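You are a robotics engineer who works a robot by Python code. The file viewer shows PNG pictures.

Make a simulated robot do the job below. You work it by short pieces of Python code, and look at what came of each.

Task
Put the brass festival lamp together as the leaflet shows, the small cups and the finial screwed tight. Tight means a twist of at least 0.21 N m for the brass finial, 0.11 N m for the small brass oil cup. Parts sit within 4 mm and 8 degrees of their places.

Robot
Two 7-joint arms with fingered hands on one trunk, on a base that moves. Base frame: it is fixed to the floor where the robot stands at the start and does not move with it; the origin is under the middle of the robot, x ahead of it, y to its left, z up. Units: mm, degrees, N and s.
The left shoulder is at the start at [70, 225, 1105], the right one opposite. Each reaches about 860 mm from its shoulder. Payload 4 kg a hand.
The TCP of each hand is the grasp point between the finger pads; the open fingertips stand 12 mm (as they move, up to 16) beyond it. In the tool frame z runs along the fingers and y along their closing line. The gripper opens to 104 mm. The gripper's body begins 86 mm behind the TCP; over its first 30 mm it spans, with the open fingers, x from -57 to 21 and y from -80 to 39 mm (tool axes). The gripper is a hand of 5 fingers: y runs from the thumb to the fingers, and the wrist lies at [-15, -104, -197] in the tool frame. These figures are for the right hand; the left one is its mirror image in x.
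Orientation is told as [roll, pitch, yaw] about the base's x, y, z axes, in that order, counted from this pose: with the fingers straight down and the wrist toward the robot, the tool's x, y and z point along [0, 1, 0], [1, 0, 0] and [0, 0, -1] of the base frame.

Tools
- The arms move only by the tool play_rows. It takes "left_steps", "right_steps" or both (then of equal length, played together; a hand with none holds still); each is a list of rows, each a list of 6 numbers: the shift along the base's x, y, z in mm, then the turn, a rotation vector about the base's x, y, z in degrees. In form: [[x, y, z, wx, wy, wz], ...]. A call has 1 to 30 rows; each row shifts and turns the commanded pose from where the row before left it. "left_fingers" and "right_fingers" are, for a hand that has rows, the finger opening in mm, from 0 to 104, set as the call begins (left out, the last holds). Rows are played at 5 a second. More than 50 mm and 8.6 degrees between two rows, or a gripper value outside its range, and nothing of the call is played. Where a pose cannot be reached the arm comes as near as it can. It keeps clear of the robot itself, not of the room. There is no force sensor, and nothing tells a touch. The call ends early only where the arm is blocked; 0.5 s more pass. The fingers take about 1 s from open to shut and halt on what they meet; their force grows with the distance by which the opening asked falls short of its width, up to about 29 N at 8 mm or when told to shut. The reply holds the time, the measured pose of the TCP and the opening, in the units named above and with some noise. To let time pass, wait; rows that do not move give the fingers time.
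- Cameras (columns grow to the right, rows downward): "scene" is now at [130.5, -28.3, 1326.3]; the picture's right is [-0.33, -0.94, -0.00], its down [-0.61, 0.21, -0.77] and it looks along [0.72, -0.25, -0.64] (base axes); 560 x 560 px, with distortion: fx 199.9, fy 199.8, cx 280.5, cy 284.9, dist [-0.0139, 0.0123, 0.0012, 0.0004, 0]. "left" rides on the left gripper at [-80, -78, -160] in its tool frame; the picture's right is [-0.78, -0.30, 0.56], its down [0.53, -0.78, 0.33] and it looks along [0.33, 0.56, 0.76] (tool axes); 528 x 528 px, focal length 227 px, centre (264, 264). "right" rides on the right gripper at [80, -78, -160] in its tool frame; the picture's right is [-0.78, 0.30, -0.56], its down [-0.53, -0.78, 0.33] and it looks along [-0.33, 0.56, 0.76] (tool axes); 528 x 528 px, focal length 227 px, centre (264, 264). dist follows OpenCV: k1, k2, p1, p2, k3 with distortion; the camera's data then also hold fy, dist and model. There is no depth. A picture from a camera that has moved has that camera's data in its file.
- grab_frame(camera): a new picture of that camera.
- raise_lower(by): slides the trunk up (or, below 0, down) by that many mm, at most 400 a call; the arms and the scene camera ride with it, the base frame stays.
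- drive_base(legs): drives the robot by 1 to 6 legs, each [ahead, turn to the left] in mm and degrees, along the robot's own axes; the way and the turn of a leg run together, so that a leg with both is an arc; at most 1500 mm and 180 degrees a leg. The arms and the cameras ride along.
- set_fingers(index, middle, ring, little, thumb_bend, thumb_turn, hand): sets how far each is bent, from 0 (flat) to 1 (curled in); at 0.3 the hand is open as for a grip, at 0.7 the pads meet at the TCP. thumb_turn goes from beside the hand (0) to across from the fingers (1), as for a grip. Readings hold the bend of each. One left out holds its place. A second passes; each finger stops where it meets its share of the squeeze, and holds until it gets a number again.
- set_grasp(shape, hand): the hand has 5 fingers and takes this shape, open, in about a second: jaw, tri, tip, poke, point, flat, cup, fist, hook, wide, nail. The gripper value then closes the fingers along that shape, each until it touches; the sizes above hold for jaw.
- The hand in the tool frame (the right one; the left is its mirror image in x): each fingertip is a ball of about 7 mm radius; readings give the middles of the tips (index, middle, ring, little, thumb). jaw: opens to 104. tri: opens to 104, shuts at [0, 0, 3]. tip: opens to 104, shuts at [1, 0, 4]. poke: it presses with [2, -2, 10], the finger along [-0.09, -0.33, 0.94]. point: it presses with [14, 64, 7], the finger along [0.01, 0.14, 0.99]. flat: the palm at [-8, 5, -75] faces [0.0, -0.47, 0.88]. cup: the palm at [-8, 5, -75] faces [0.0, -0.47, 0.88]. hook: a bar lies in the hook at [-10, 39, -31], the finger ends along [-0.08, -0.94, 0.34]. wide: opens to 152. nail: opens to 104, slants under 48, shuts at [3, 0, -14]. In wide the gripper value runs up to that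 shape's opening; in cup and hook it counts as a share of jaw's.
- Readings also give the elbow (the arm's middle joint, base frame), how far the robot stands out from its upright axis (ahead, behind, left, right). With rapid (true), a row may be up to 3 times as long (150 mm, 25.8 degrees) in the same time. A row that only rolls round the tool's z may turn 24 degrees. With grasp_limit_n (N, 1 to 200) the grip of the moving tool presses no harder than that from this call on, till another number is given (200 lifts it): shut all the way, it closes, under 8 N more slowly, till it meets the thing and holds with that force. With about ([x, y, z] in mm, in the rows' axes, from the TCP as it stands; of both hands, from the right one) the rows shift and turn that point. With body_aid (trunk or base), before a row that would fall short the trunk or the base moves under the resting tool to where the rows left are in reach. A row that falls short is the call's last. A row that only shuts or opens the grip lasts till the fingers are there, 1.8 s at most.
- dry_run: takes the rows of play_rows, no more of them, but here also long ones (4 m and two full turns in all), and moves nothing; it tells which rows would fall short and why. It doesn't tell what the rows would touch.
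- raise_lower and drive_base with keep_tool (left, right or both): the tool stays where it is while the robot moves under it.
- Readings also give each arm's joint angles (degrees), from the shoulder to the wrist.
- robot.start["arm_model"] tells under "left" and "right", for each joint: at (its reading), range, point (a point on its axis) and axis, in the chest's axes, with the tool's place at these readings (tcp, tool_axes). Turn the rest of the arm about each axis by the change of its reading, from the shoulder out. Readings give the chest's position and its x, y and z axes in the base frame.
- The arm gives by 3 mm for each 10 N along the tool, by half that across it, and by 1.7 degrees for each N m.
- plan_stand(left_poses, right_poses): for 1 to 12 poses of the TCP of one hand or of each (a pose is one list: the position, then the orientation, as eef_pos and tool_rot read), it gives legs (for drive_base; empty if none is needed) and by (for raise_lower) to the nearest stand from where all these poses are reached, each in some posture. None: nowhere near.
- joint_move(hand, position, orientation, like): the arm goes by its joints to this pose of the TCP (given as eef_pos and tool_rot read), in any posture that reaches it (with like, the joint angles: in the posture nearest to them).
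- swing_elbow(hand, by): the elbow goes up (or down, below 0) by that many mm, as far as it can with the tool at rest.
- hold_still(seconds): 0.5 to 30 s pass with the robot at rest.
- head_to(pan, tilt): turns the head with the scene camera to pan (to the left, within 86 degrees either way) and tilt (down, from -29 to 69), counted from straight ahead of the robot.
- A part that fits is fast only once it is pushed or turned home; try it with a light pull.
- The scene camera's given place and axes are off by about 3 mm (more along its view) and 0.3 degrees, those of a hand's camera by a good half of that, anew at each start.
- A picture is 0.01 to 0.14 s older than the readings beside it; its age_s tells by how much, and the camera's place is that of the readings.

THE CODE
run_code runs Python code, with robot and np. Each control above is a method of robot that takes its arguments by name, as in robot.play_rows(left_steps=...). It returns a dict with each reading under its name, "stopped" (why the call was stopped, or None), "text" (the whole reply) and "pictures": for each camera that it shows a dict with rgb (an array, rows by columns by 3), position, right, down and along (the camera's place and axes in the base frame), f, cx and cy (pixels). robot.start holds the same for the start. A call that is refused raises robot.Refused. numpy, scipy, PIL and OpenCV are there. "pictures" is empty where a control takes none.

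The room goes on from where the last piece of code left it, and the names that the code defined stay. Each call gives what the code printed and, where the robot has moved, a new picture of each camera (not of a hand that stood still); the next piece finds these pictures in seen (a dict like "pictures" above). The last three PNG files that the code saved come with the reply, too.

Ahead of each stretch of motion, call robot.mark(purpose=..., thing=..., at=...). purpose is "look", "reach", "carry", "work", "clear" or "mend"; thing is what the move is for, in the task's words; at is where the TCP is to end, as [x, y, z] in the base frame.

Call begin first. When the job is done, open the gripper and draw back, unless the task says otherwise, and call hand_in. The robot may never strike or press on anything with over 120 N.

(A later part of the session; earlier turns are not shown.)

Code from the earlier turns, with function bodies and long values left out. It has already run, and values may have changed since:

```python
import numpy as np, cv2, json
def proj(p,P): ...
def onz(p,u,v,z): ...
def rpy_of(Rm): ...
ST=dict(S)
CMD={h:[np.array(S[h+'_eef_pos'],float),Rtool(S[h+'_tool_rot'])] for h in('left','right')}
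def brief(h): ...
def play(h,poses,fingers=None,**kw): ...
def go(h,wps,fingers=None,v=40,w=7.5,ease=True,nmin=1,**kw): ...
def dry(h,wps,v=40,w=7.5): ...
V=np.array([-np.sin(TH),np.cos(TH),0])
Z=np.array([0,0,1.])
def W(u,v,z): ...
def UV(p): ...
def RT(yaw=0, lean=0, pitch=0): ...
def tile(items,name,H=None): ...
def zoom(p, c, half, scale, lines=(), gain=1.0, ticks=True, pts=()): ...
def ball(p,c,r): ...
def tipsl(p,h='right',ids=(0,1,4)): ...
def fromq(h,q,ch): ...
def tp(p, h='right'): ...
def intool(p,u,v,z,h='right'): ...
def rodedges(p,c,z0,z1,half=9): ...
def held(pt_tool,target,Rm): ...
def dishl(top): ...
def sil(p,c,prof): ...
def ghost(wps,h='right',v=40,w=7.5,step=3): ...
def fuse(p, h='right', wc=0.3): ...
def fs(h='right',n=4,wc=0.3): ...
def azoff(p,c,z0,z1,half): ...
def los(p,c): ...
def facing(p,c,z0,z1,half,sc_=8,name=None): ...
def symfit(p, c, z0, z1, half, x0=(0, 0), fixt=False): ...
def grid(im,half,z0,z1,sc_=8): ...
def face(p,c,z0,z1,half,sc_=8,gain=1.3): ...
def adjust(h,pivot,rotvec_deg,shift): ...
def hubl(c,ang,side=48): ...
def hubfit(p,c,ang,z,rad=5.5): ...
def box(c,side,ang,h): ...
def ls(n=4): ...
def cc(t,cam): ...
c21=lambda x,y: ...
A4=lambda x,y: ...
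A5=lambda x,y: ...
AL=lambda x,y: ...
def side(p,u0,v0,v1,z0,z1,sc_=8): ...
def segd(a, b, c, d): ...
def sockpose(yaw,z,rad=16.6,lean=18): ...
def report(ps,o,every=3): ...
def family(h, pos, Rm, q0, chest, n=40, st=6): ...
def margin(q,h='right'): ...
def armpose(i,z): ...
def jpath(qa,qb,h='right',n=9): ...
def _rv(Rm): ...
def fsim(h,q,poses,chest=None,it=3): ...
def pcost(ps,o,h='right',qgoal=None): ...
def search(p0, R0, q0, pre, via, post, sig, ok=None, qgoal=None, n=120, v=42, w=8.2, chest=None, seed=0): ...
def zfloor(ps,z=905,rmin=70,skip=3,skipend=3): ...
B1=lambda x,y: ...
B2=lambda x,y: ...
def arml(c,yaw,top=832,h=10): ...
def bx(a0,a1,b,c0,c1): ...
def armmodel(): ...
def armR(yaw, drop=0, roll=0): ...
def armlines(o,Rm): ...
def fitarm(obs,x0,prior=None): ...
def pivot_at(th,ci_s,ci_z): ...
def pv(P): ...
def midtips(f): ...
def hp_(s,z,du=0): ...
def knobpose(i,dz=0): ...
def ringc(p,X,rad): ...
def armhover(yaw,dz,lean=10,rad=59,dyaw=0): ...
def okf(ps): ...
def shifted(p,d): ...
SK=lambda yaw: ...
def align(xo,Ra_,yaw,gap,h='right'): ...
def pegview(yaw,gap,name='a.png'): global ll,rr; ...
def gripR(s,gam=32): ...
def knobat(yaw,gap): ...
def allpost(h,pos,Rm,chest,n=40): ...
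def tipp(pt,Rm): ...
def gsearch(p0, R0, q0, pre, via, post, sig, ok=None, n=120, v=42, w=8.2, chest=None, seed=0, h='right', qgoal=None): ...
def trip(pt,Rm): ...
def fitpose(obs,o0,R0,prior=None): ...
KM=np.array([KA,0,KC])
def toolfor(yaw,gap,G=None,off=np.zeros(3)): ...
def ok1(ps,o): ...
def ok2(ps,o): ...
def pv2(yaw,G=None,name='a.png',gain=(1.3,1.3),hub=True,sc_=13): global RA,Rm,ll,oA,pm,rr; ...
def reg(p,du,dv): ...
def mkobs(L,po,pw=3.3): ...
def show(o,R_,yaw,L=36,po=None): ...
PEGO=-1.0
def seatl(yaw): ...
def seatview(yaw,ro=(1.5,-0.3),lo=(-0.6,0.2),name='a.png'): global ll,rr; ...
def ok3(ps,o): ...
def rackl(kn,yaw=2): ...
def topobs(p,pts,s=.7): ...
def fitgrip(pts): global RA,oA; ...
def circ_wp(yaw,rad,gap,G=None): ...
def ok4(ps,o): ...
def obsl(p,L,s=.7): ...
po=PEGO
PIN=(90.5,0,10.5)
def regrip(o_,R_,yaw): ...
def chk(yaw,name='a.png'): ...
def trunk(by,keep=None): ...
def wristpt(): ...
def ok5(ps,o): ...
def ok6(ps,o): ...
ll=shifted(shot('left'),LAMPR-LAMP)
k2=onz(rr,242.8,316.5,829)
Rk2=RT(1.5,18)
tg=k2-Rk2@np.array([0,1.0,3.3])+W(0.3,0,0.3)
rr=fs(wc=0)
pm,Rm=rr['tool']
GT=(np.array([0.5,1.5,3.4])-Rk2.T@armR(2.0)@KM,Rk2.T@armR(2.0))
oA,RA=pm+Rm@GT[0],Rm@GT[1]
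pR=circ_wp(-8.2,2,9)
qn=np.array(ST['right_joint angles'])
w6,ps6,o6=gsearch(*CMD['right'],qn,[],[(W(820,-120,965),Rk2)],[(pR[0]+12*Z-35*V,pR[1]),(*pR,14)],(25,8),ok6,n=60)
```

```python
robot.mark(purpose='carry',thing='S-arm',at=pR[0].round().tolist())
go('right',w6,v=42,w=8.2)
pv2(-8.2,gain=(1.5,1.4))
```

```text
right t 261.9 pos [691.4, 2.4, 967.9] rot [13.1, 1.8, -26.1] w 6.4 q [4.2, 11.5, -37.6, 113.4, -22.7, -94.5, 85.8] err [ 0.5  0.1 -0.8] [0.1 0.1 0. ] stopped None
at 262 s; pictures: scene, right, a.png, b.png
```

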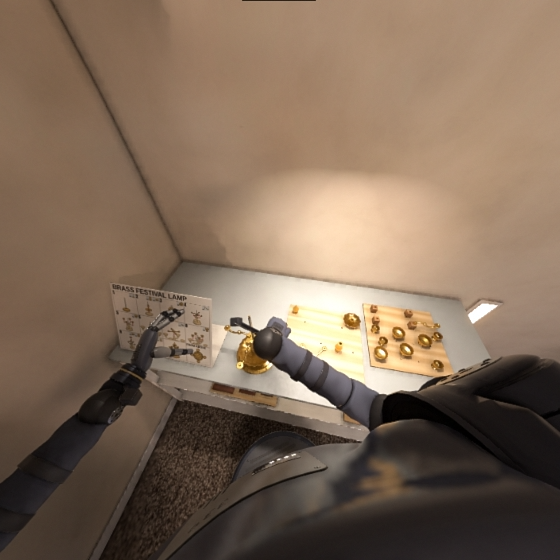

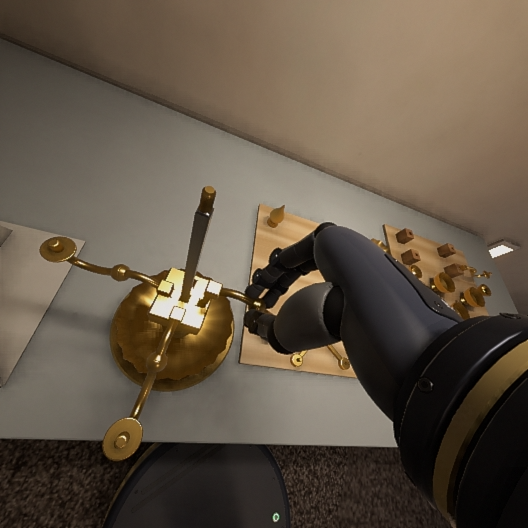

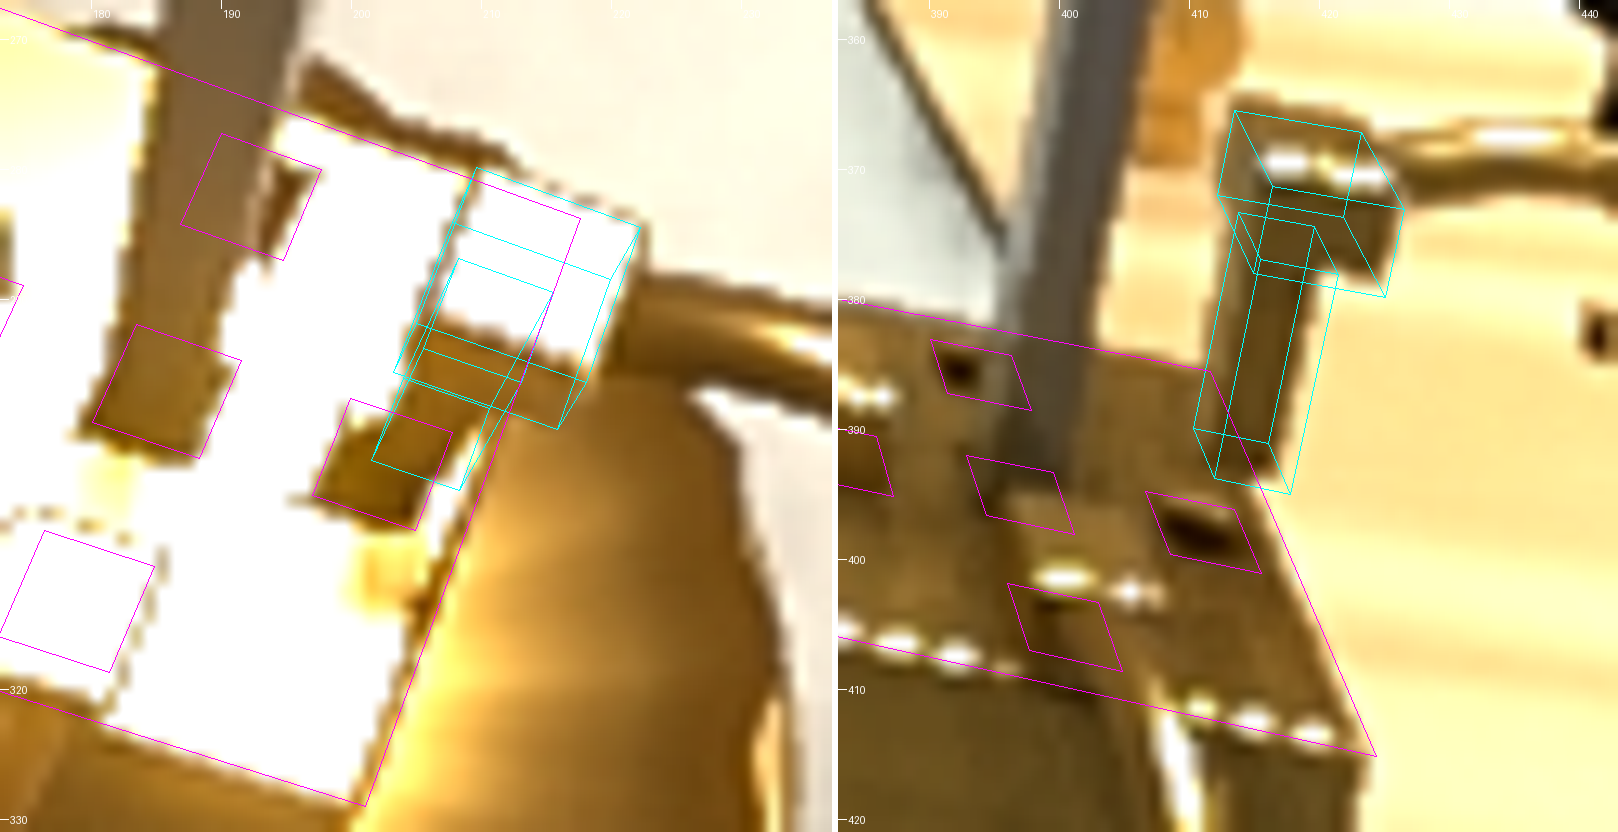

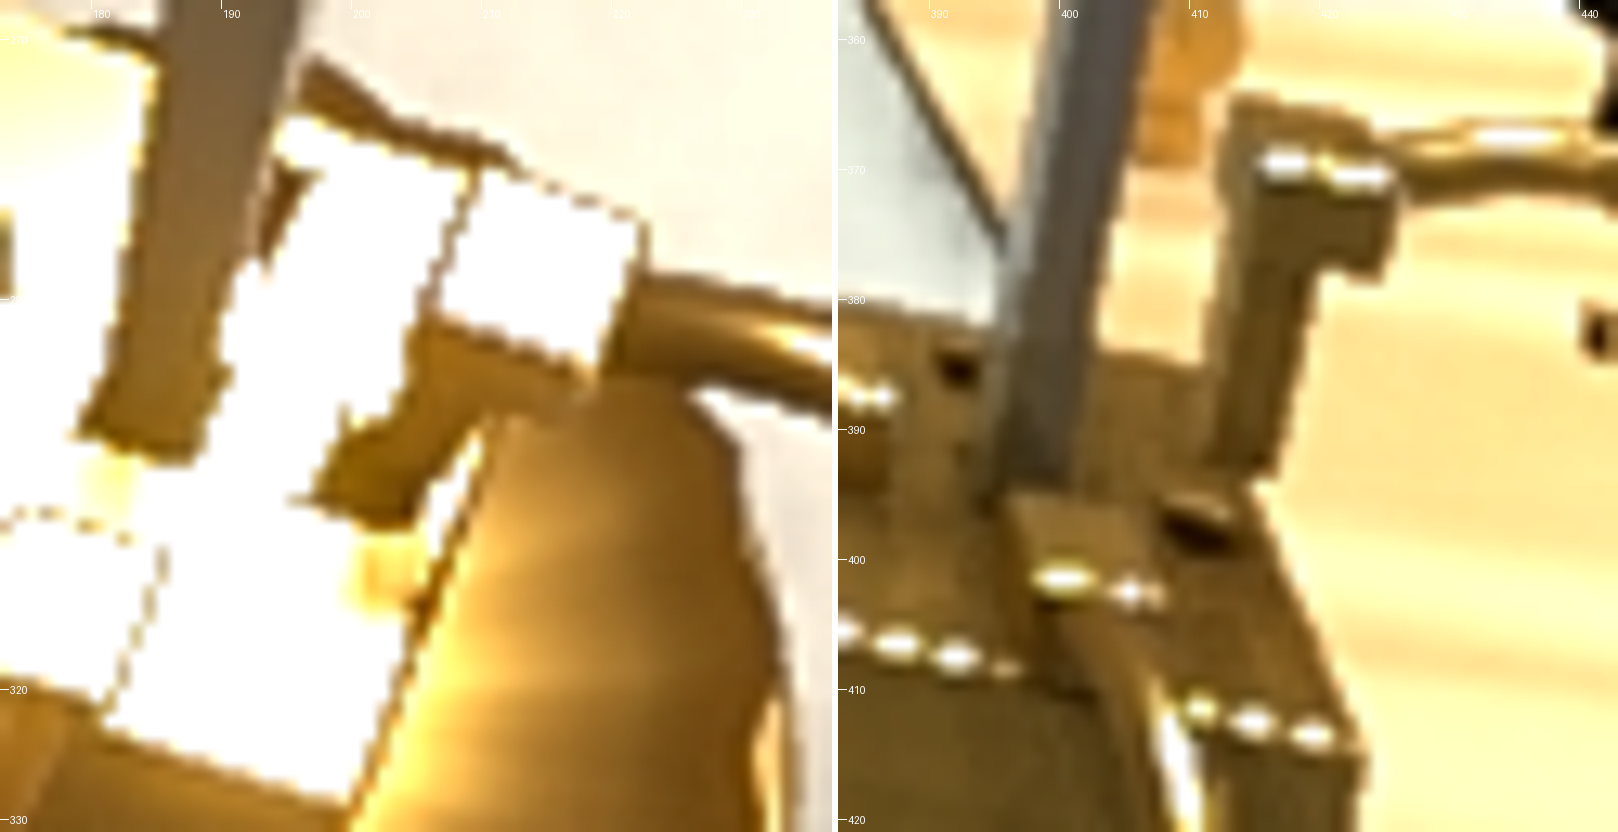

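```python
r2,l2=reg(rr,-.8,.4),reg(ll,-.6,-.3)
tile([zoom(r2,(208,295),(20,20),18,gain=0.95),zoom(l2,(450,378),(50,25),9,gain=1.2)],'b.png')
ob=topobs(r2,[(209.6,280.2),(222.5,284.7),(205.5,291.3),(218.5,296),(202,302.3),(207.8,304.8),(256.7,305)])+obsl(l2,[((-5.5,5.5,0),413,364),((5.5,5.5,0),423,366),((-5.5,-5.5,0),415.8,369.7),((5.5,-5.5,-10),424.7,378.8),((5.5,-5.5,0),426.2,371.5)])+obsl(l2,[((po-3.3,-3.3,-36),411.5,392.8),((po+3.3,-3.3,-36),416.7,393.9)],.5)
o_,R_,e=fitpose(ob,oA,RA);print(e.round(1));show(o_,R_,-8.2);chk(-8.2)
print(proj(l2,o_+R_@np.array(PIN)))
```

```text
[ 0.2 -1.1 -0.2 -0.8 -0.5  0.1 -0.4  0.  -1.3 -0.2  0.  -0.4  0.8  0.2  0.3  0.5  0.   0.1  0.5  0.6  0.  -0.   0.2  0.7 -0.2 -0.2  1.1  0.1]
tip in socket frame (a,b,z) [2.1 0.8 9.8] rot err about a,b,z [-0.3  0.7 -0. ]
[512.  376.8]
at 262 s; pictures: b.png, a.png
```

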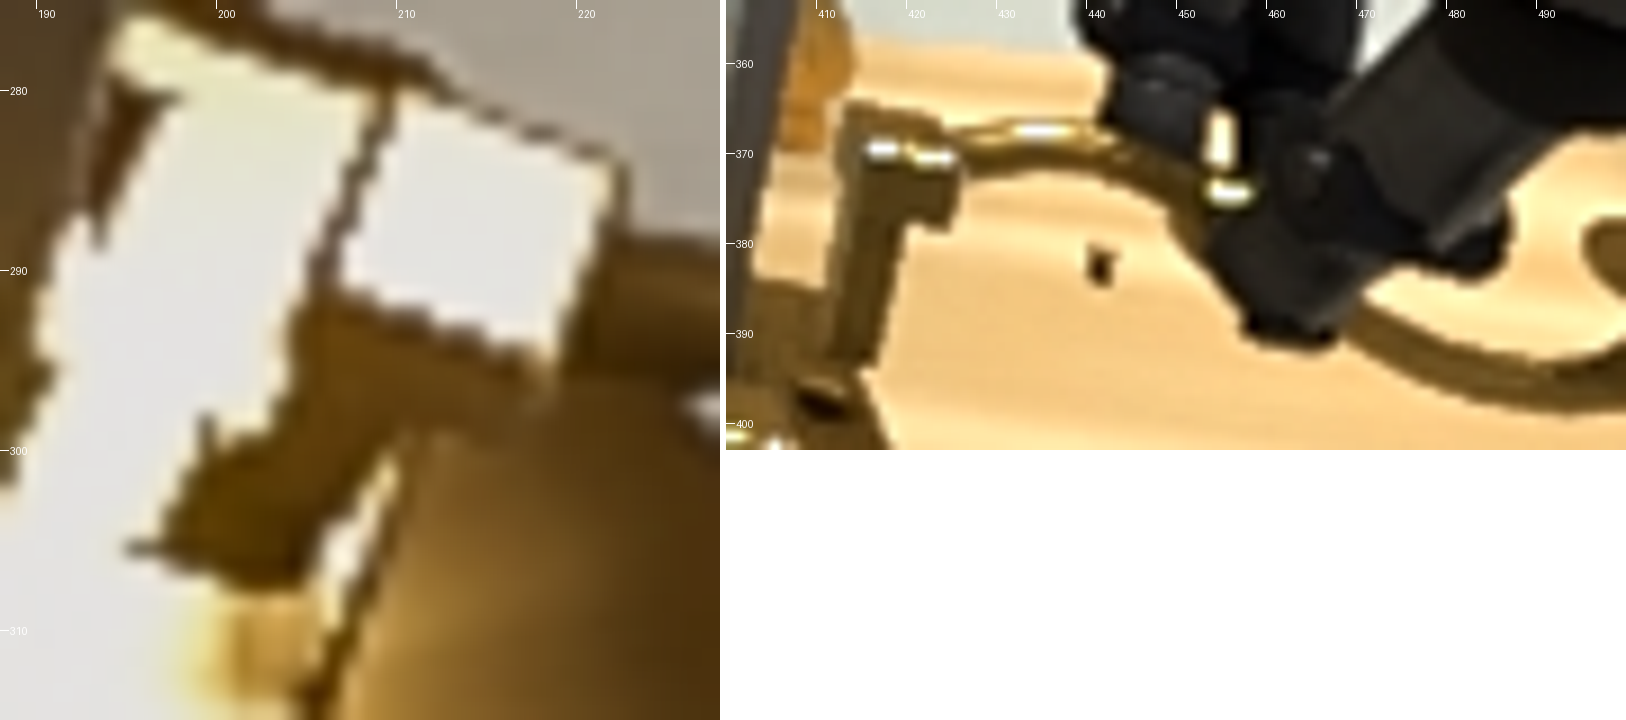

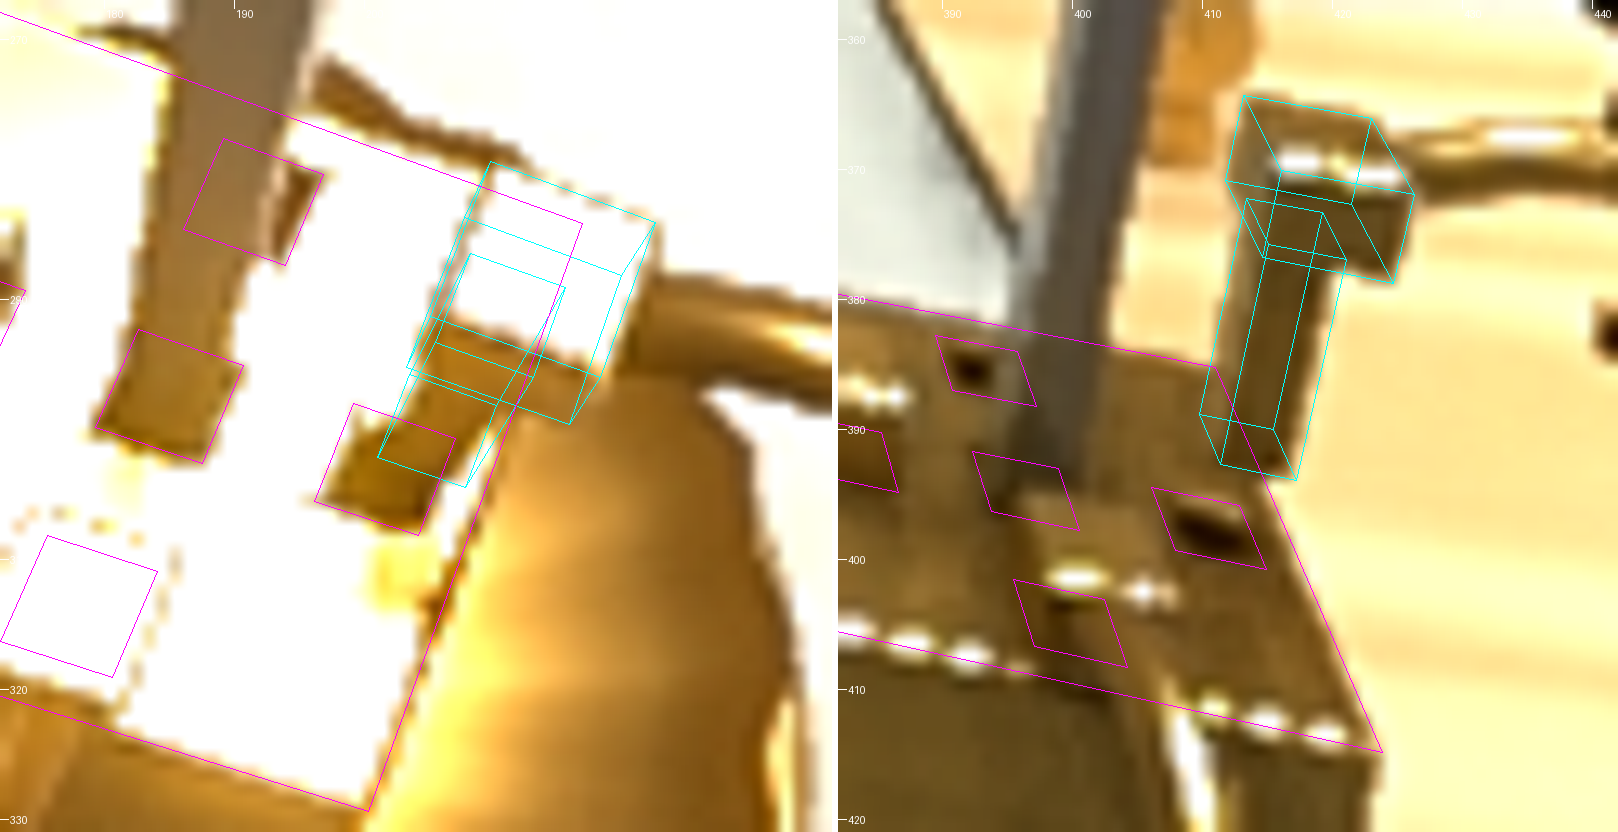

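```python
GR=regrip(o_,R_,-8.2);Ra=armR(-8.2)
P1=align(o_,R_,-8.2,1.8);P1=(P1[0]+0.3*Ra[:,0],P1[1])
robot.mark(purpose='carry',thing='S-arm',at=P1[0].round().tolist())
go('right',[(P1[0]+5*Z,P1[1],3),(P1[0],P1[1],1.7)],w=2,ease=False)
pv2(-8.2,gain=(1.0,1.5))
```

```text
right t 263.2 pos [691.5, 4.0, 960.3] rot [12.2, 1.4, -26.2] w 6.4 q [4.4, 11.0, -38.2, 111.5, -23.7, -94.1, 86.1] err [ 0.8 -0.8 -0.9] [-0.2  0.2 -0.1] stopped None
at 263 s; pictures: scene, right, a.png, b.png
```

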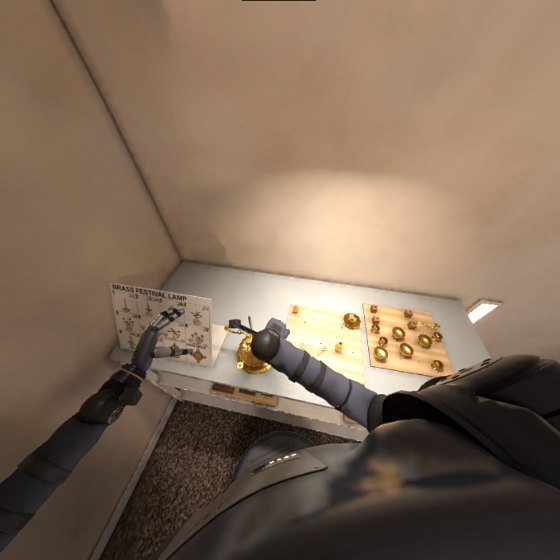

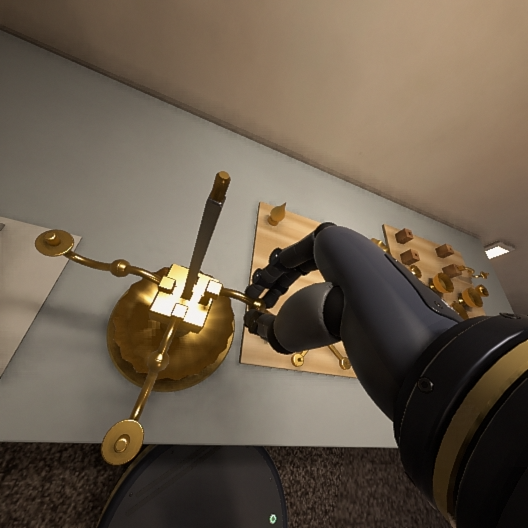

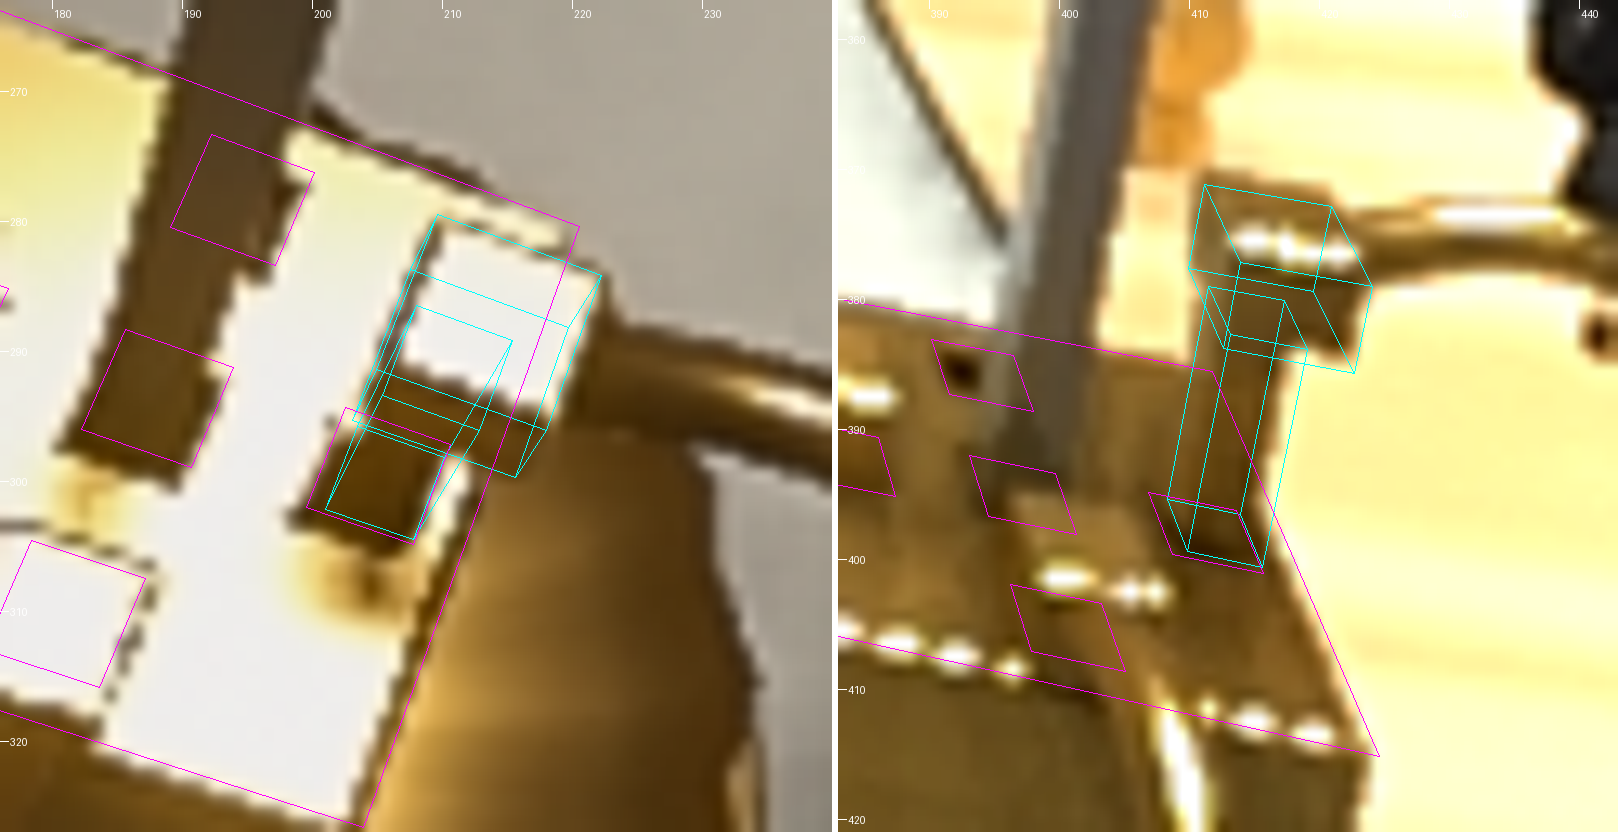

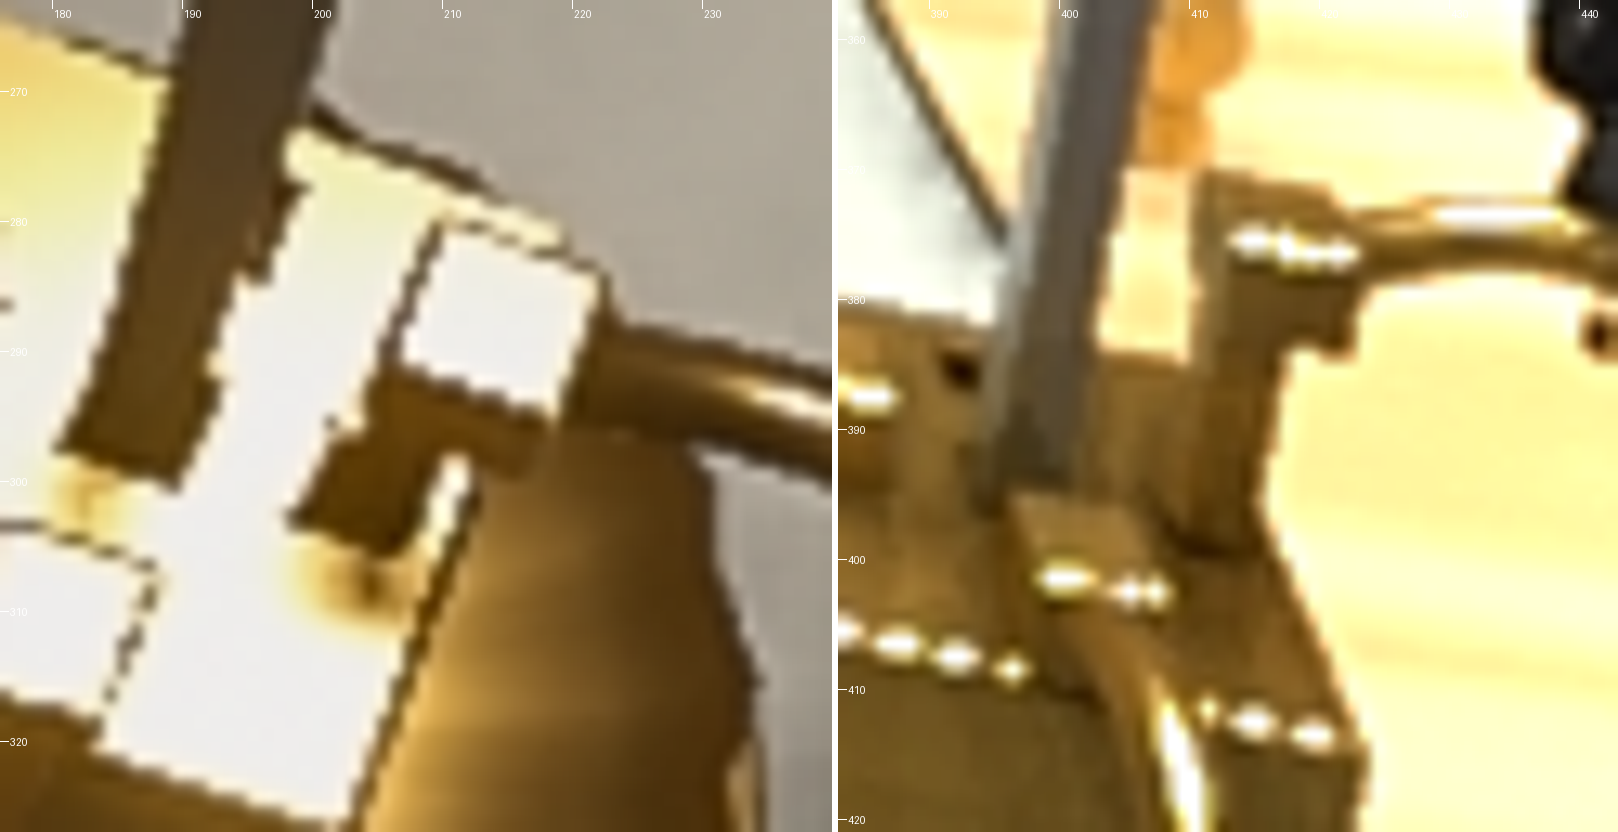

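```python
r2,l2=reg(rr,-1.4,.8),reg(ll,-.9,-.3)
tile([zoom(r2,(205,300),(12,12),28,gain=2.2),zoom(l2,(412,394),(12,12),28,gain=2.4)],'b.png')
ob=topobs(r2,[(209.6,279.7),(222.5,284.3),(205.5,291.3),(218.5,296),(201.5,302.3),(207.8,304.6),(256.7,305)])+obsl(l2,[((-5.5,5.5,0),410.6,370),((5.5,5.5,0),420.7,371.7),((-5.5,-5.5,0),413.3,375.7),((5.5,-5.5,-10),422.4,384.7),((5.5,-5.5,0),423.8,377.5)])+obsl(l2,[((po-3.3,-3.3,-36),409.5,398.2),((po+3.3,-3.3,-36),414.8,399.2)],.5)
o_,R_,e=fitpose(ob,oA,RA);print(e.round(1));show(o_,R_,-8.2)
```

```text
[ 0.2 -0.5 -0.2 -0.4 -0.5 -0.1 -0.4 -0.1 -0.9 -0.4 -0.2 -0.4  0.7  0.1  0.4  0.1 -0.1  0.1  0.6  0.5 -0.1 -0.2  0.   0.5 -0.1 -0.   0.9  0.3]
tip in socket frame (a,b,z) [1.2 0.5 1.4] rot err about a,b,z [ 0.1 -0.1  0. ]
at 263 s; pictures: b.png
```

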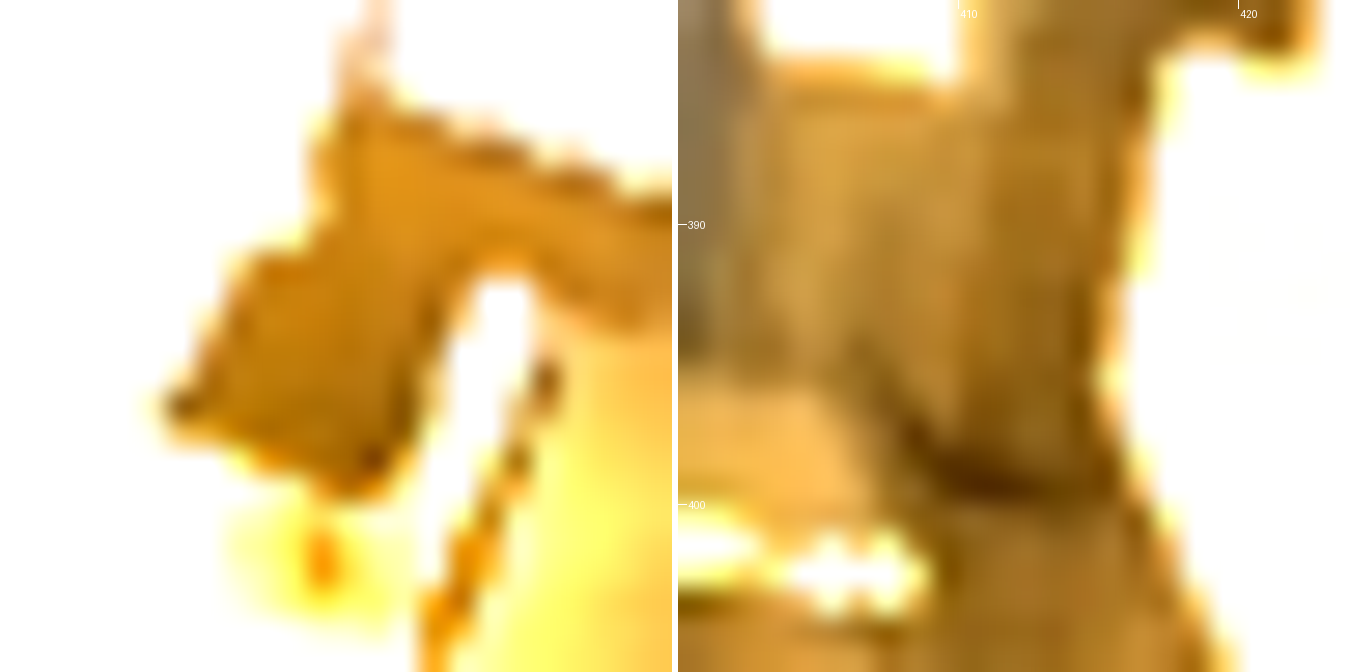

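```python
GR=regrip(o_,R_,-8.2)
p,Rm_=CMD['right'];P1=(p-1.1*Ra[:,0]-0.45*Ra[:,1],Rm_)
go('right',[P1],ease=False,nmin=2)
pv2(-8.2,gain=(1.0,1.5))
tile([zoom(rr,(205,300),(12,12),28,gain=1.6),zoom(ll,(412,394),(12,12),28,gain=2.0)],'c.png')
```

```text
right t 264.0 pos [690.3, 5.9, 961.2] rot [12.2, 1.4, -26.2] w 6.4 q [4.5, 10.7, -38.4, 111.4, -23.8, -94.2, 86.1] err [-0.3 -0.   0. ] [-0.2  0.2 -0.1] stopped None
at 264 s; pictures: scene, a.png, b.png, c.png
```

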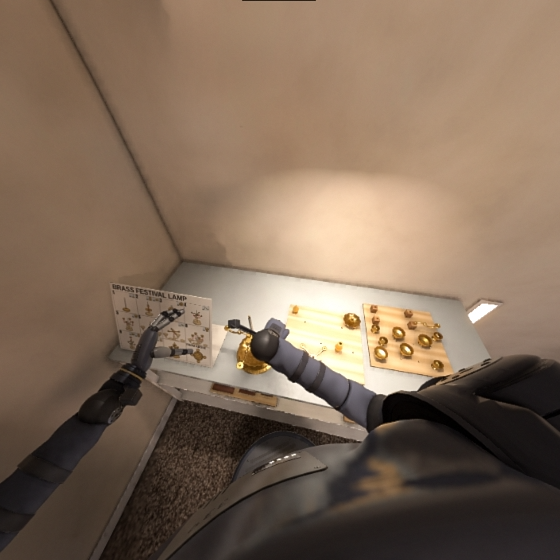

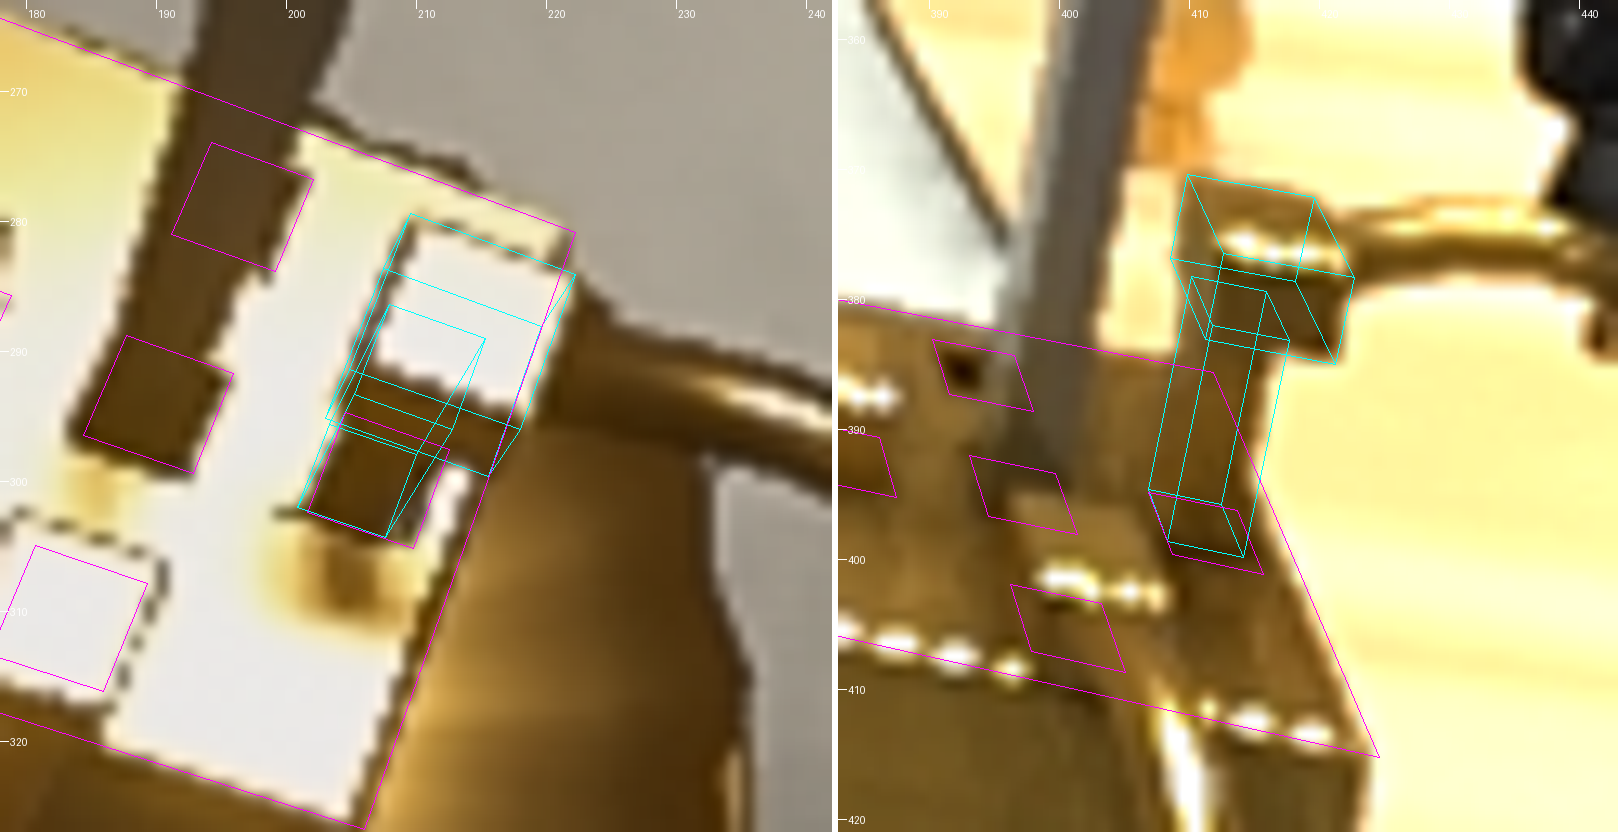

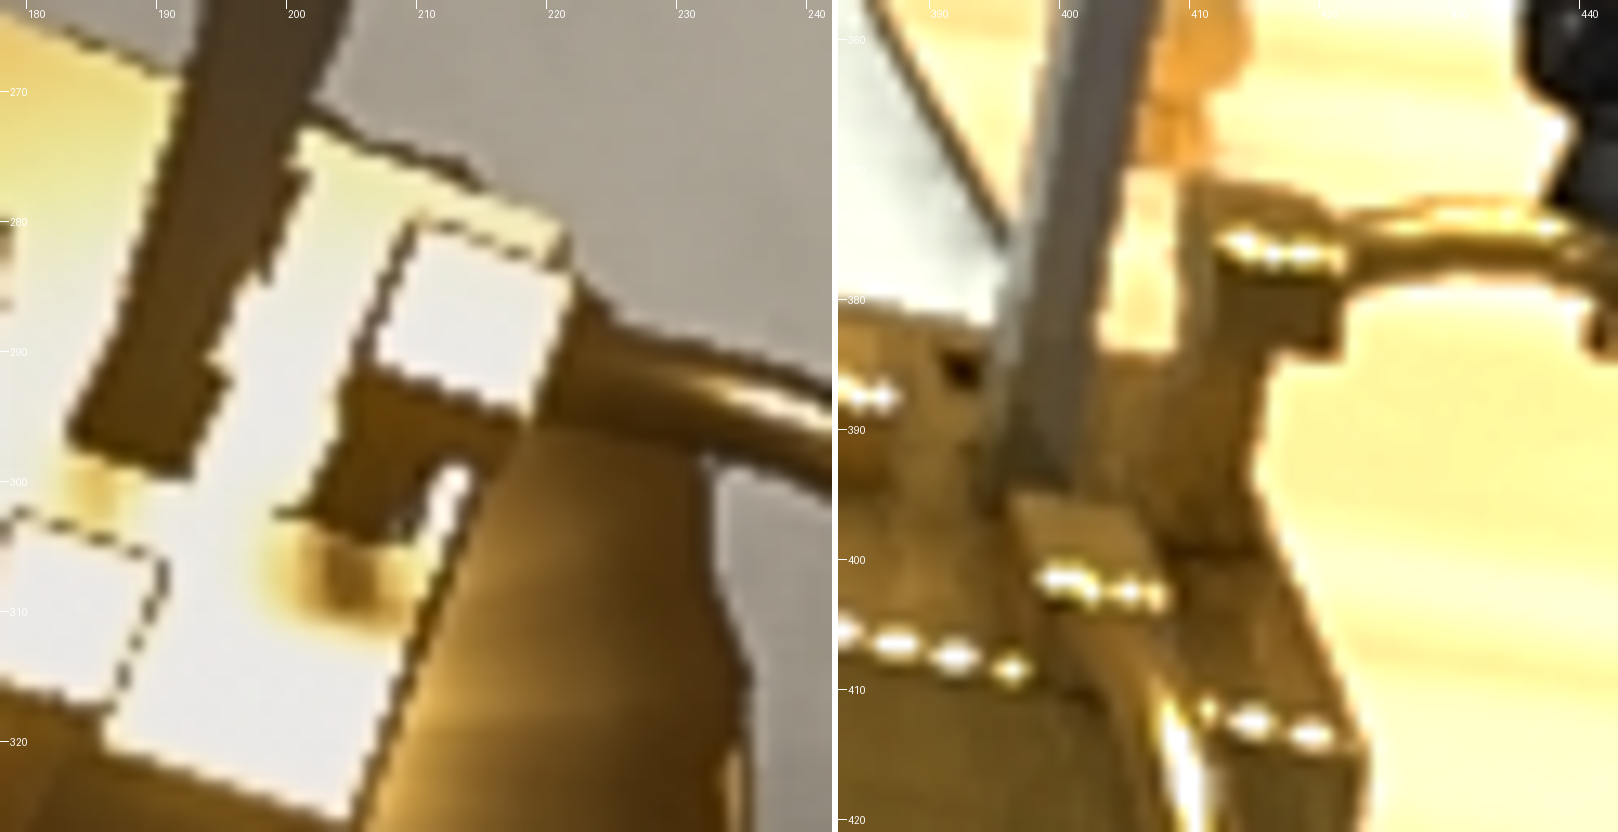

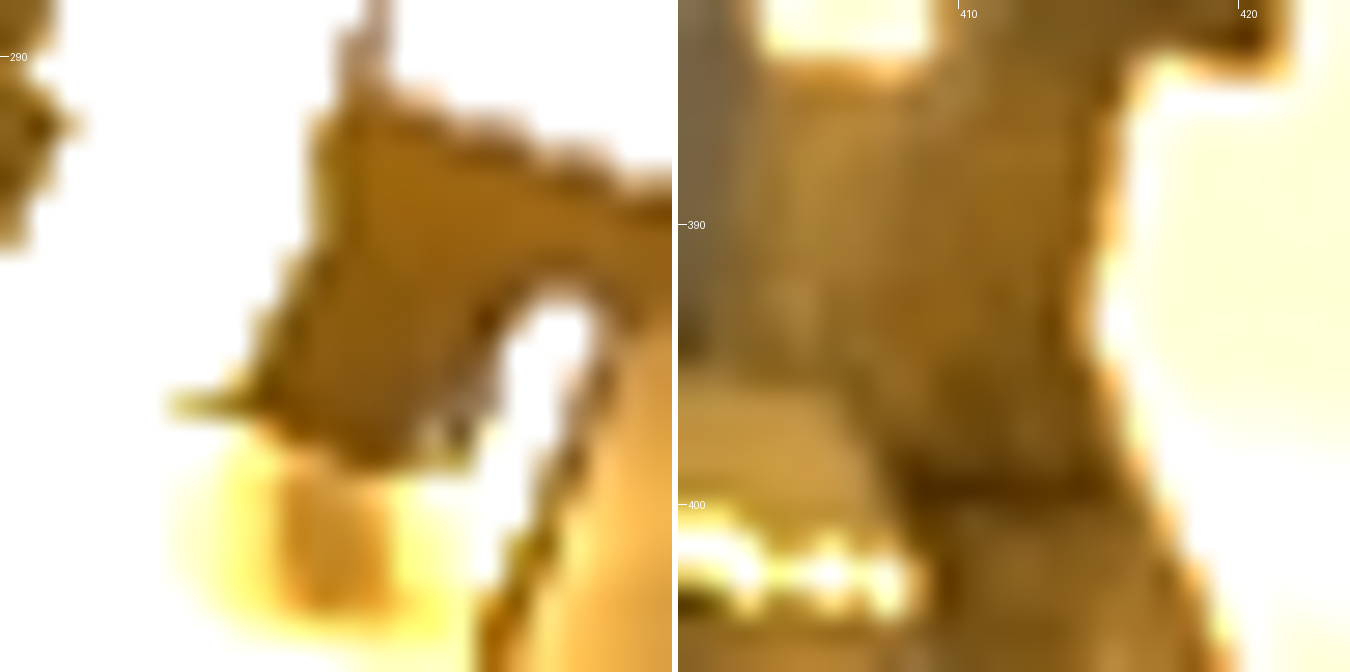

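```python
def imshift(pa,pb,box):
    x0,y0,x1,y1=box;A=pa['rgb'].astype(np.float32).mean(2);B=pb['rgb'].astype(np.float32).mean(2)
    M=np.eye(2,3,dtype=np.float32);M[0,2]=x0;M[1,2]=y0
    c,M=cv2.findTransformECC(A[y0:y1,x0:x1].copy(),B,M,cv2.MOTION_TRANSLATION,(3,200,1e-6),None,1)
    return M[:,2]-[x0,y0],c
d1,c=imshift(r2,rr,(150,262,186,325));print('hub in right',d1,c)
d2,c=imshift(l2,ll,(411,368,445,388));print('head in left',d2,c)
d3,c=imshift(l2,ll,(370,378,400,420));print('hub in left',d3,c)
tp_=o_+R_@np.array([PEGO,0,-36]);J=np.array([np.r_[proj(r2,tp_+Ra[:,i])-proj(r2,tp_),proj(l2,tp_+Ra[:,i])-proj(l2,tp_)] for i in range(3)]).T
dx=np.linalg.lstsq(J,np.r_[-d1,d2-d3],rcond=None)[0];print(dx,J@dx-np.r_[-d1,d2-d3]);print(np.linalg.lstsq(J[:,:2],np.r_[-d1,d2-d3],rcond=None)[0])
```

```text
hub in right [ 2.7 -0.5] 0.9804264292008387
head in left [-0.9  0.3] 0.9547537859161709
hub in left [0. 0.] 0.9957936601655722
[-2.  -1.7  0.8] [ 0.2  0.2 -0.3 -0.1]
[-1.9 -1.3]
at 264 s; pictures: none, as the robot has not moved
```

```python
rP,lP=rr,ll
p,Rm_=CMD['right'];P1=(p+0.8*Ra[:,0]+0.7*Ra[:,1]-0.5*Z,Rm_)
go('right',[P1],ease=False,nmin=2)
pv2(-8.2,gain=(1.0,1.5))
def moved(rP,lP,boxr,boxh,boxl):
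    d1,c1=imshift(rP,rr,boxr);d2,c2=imshift(lP,ll,boxh);d3,c3=imshift(lP,ll,boxl)
    y=np.r_[-d1,d2-d3];print(d1,d2,d3,round(c1,2),round(c2,2),'moved a,b,z',np.linalg.lstsq(J,y,rcond=None)[0],'or a,b',np.linalg.lstsq(J[:,:2],y,rcond=None)[0])
moved(rP,lP,(150,262,186,325),(411,368,445,388),(370,378,400,420))
tile([zoom(rr,(205,300),(12,12),28,gain=1.6),zoom(ll,(412,394),(12,12),28,gain=2.0)],'c.png')
```

```text
right t 264.7 pos [692.0, 4.8, 959.8] rot [12.2, 1.4, -26.2] w 6.4 q [4.4, 10.9, -38.2, 111.3, -23.7, -93.9, 86.1] err [ 1.  -0.2 -0.9] [-0.2  0.2 -0.1] stopped None
[-2.1  0.9] [ 0.4 -0.2] [-0.1  0. ] 0.99 0.98 moved a,b,z [ 1.5  2.1 -1.4] or a,b [1.3 1.4]
at 265 s; pictures: scene, a.png, b.png, c.png
```

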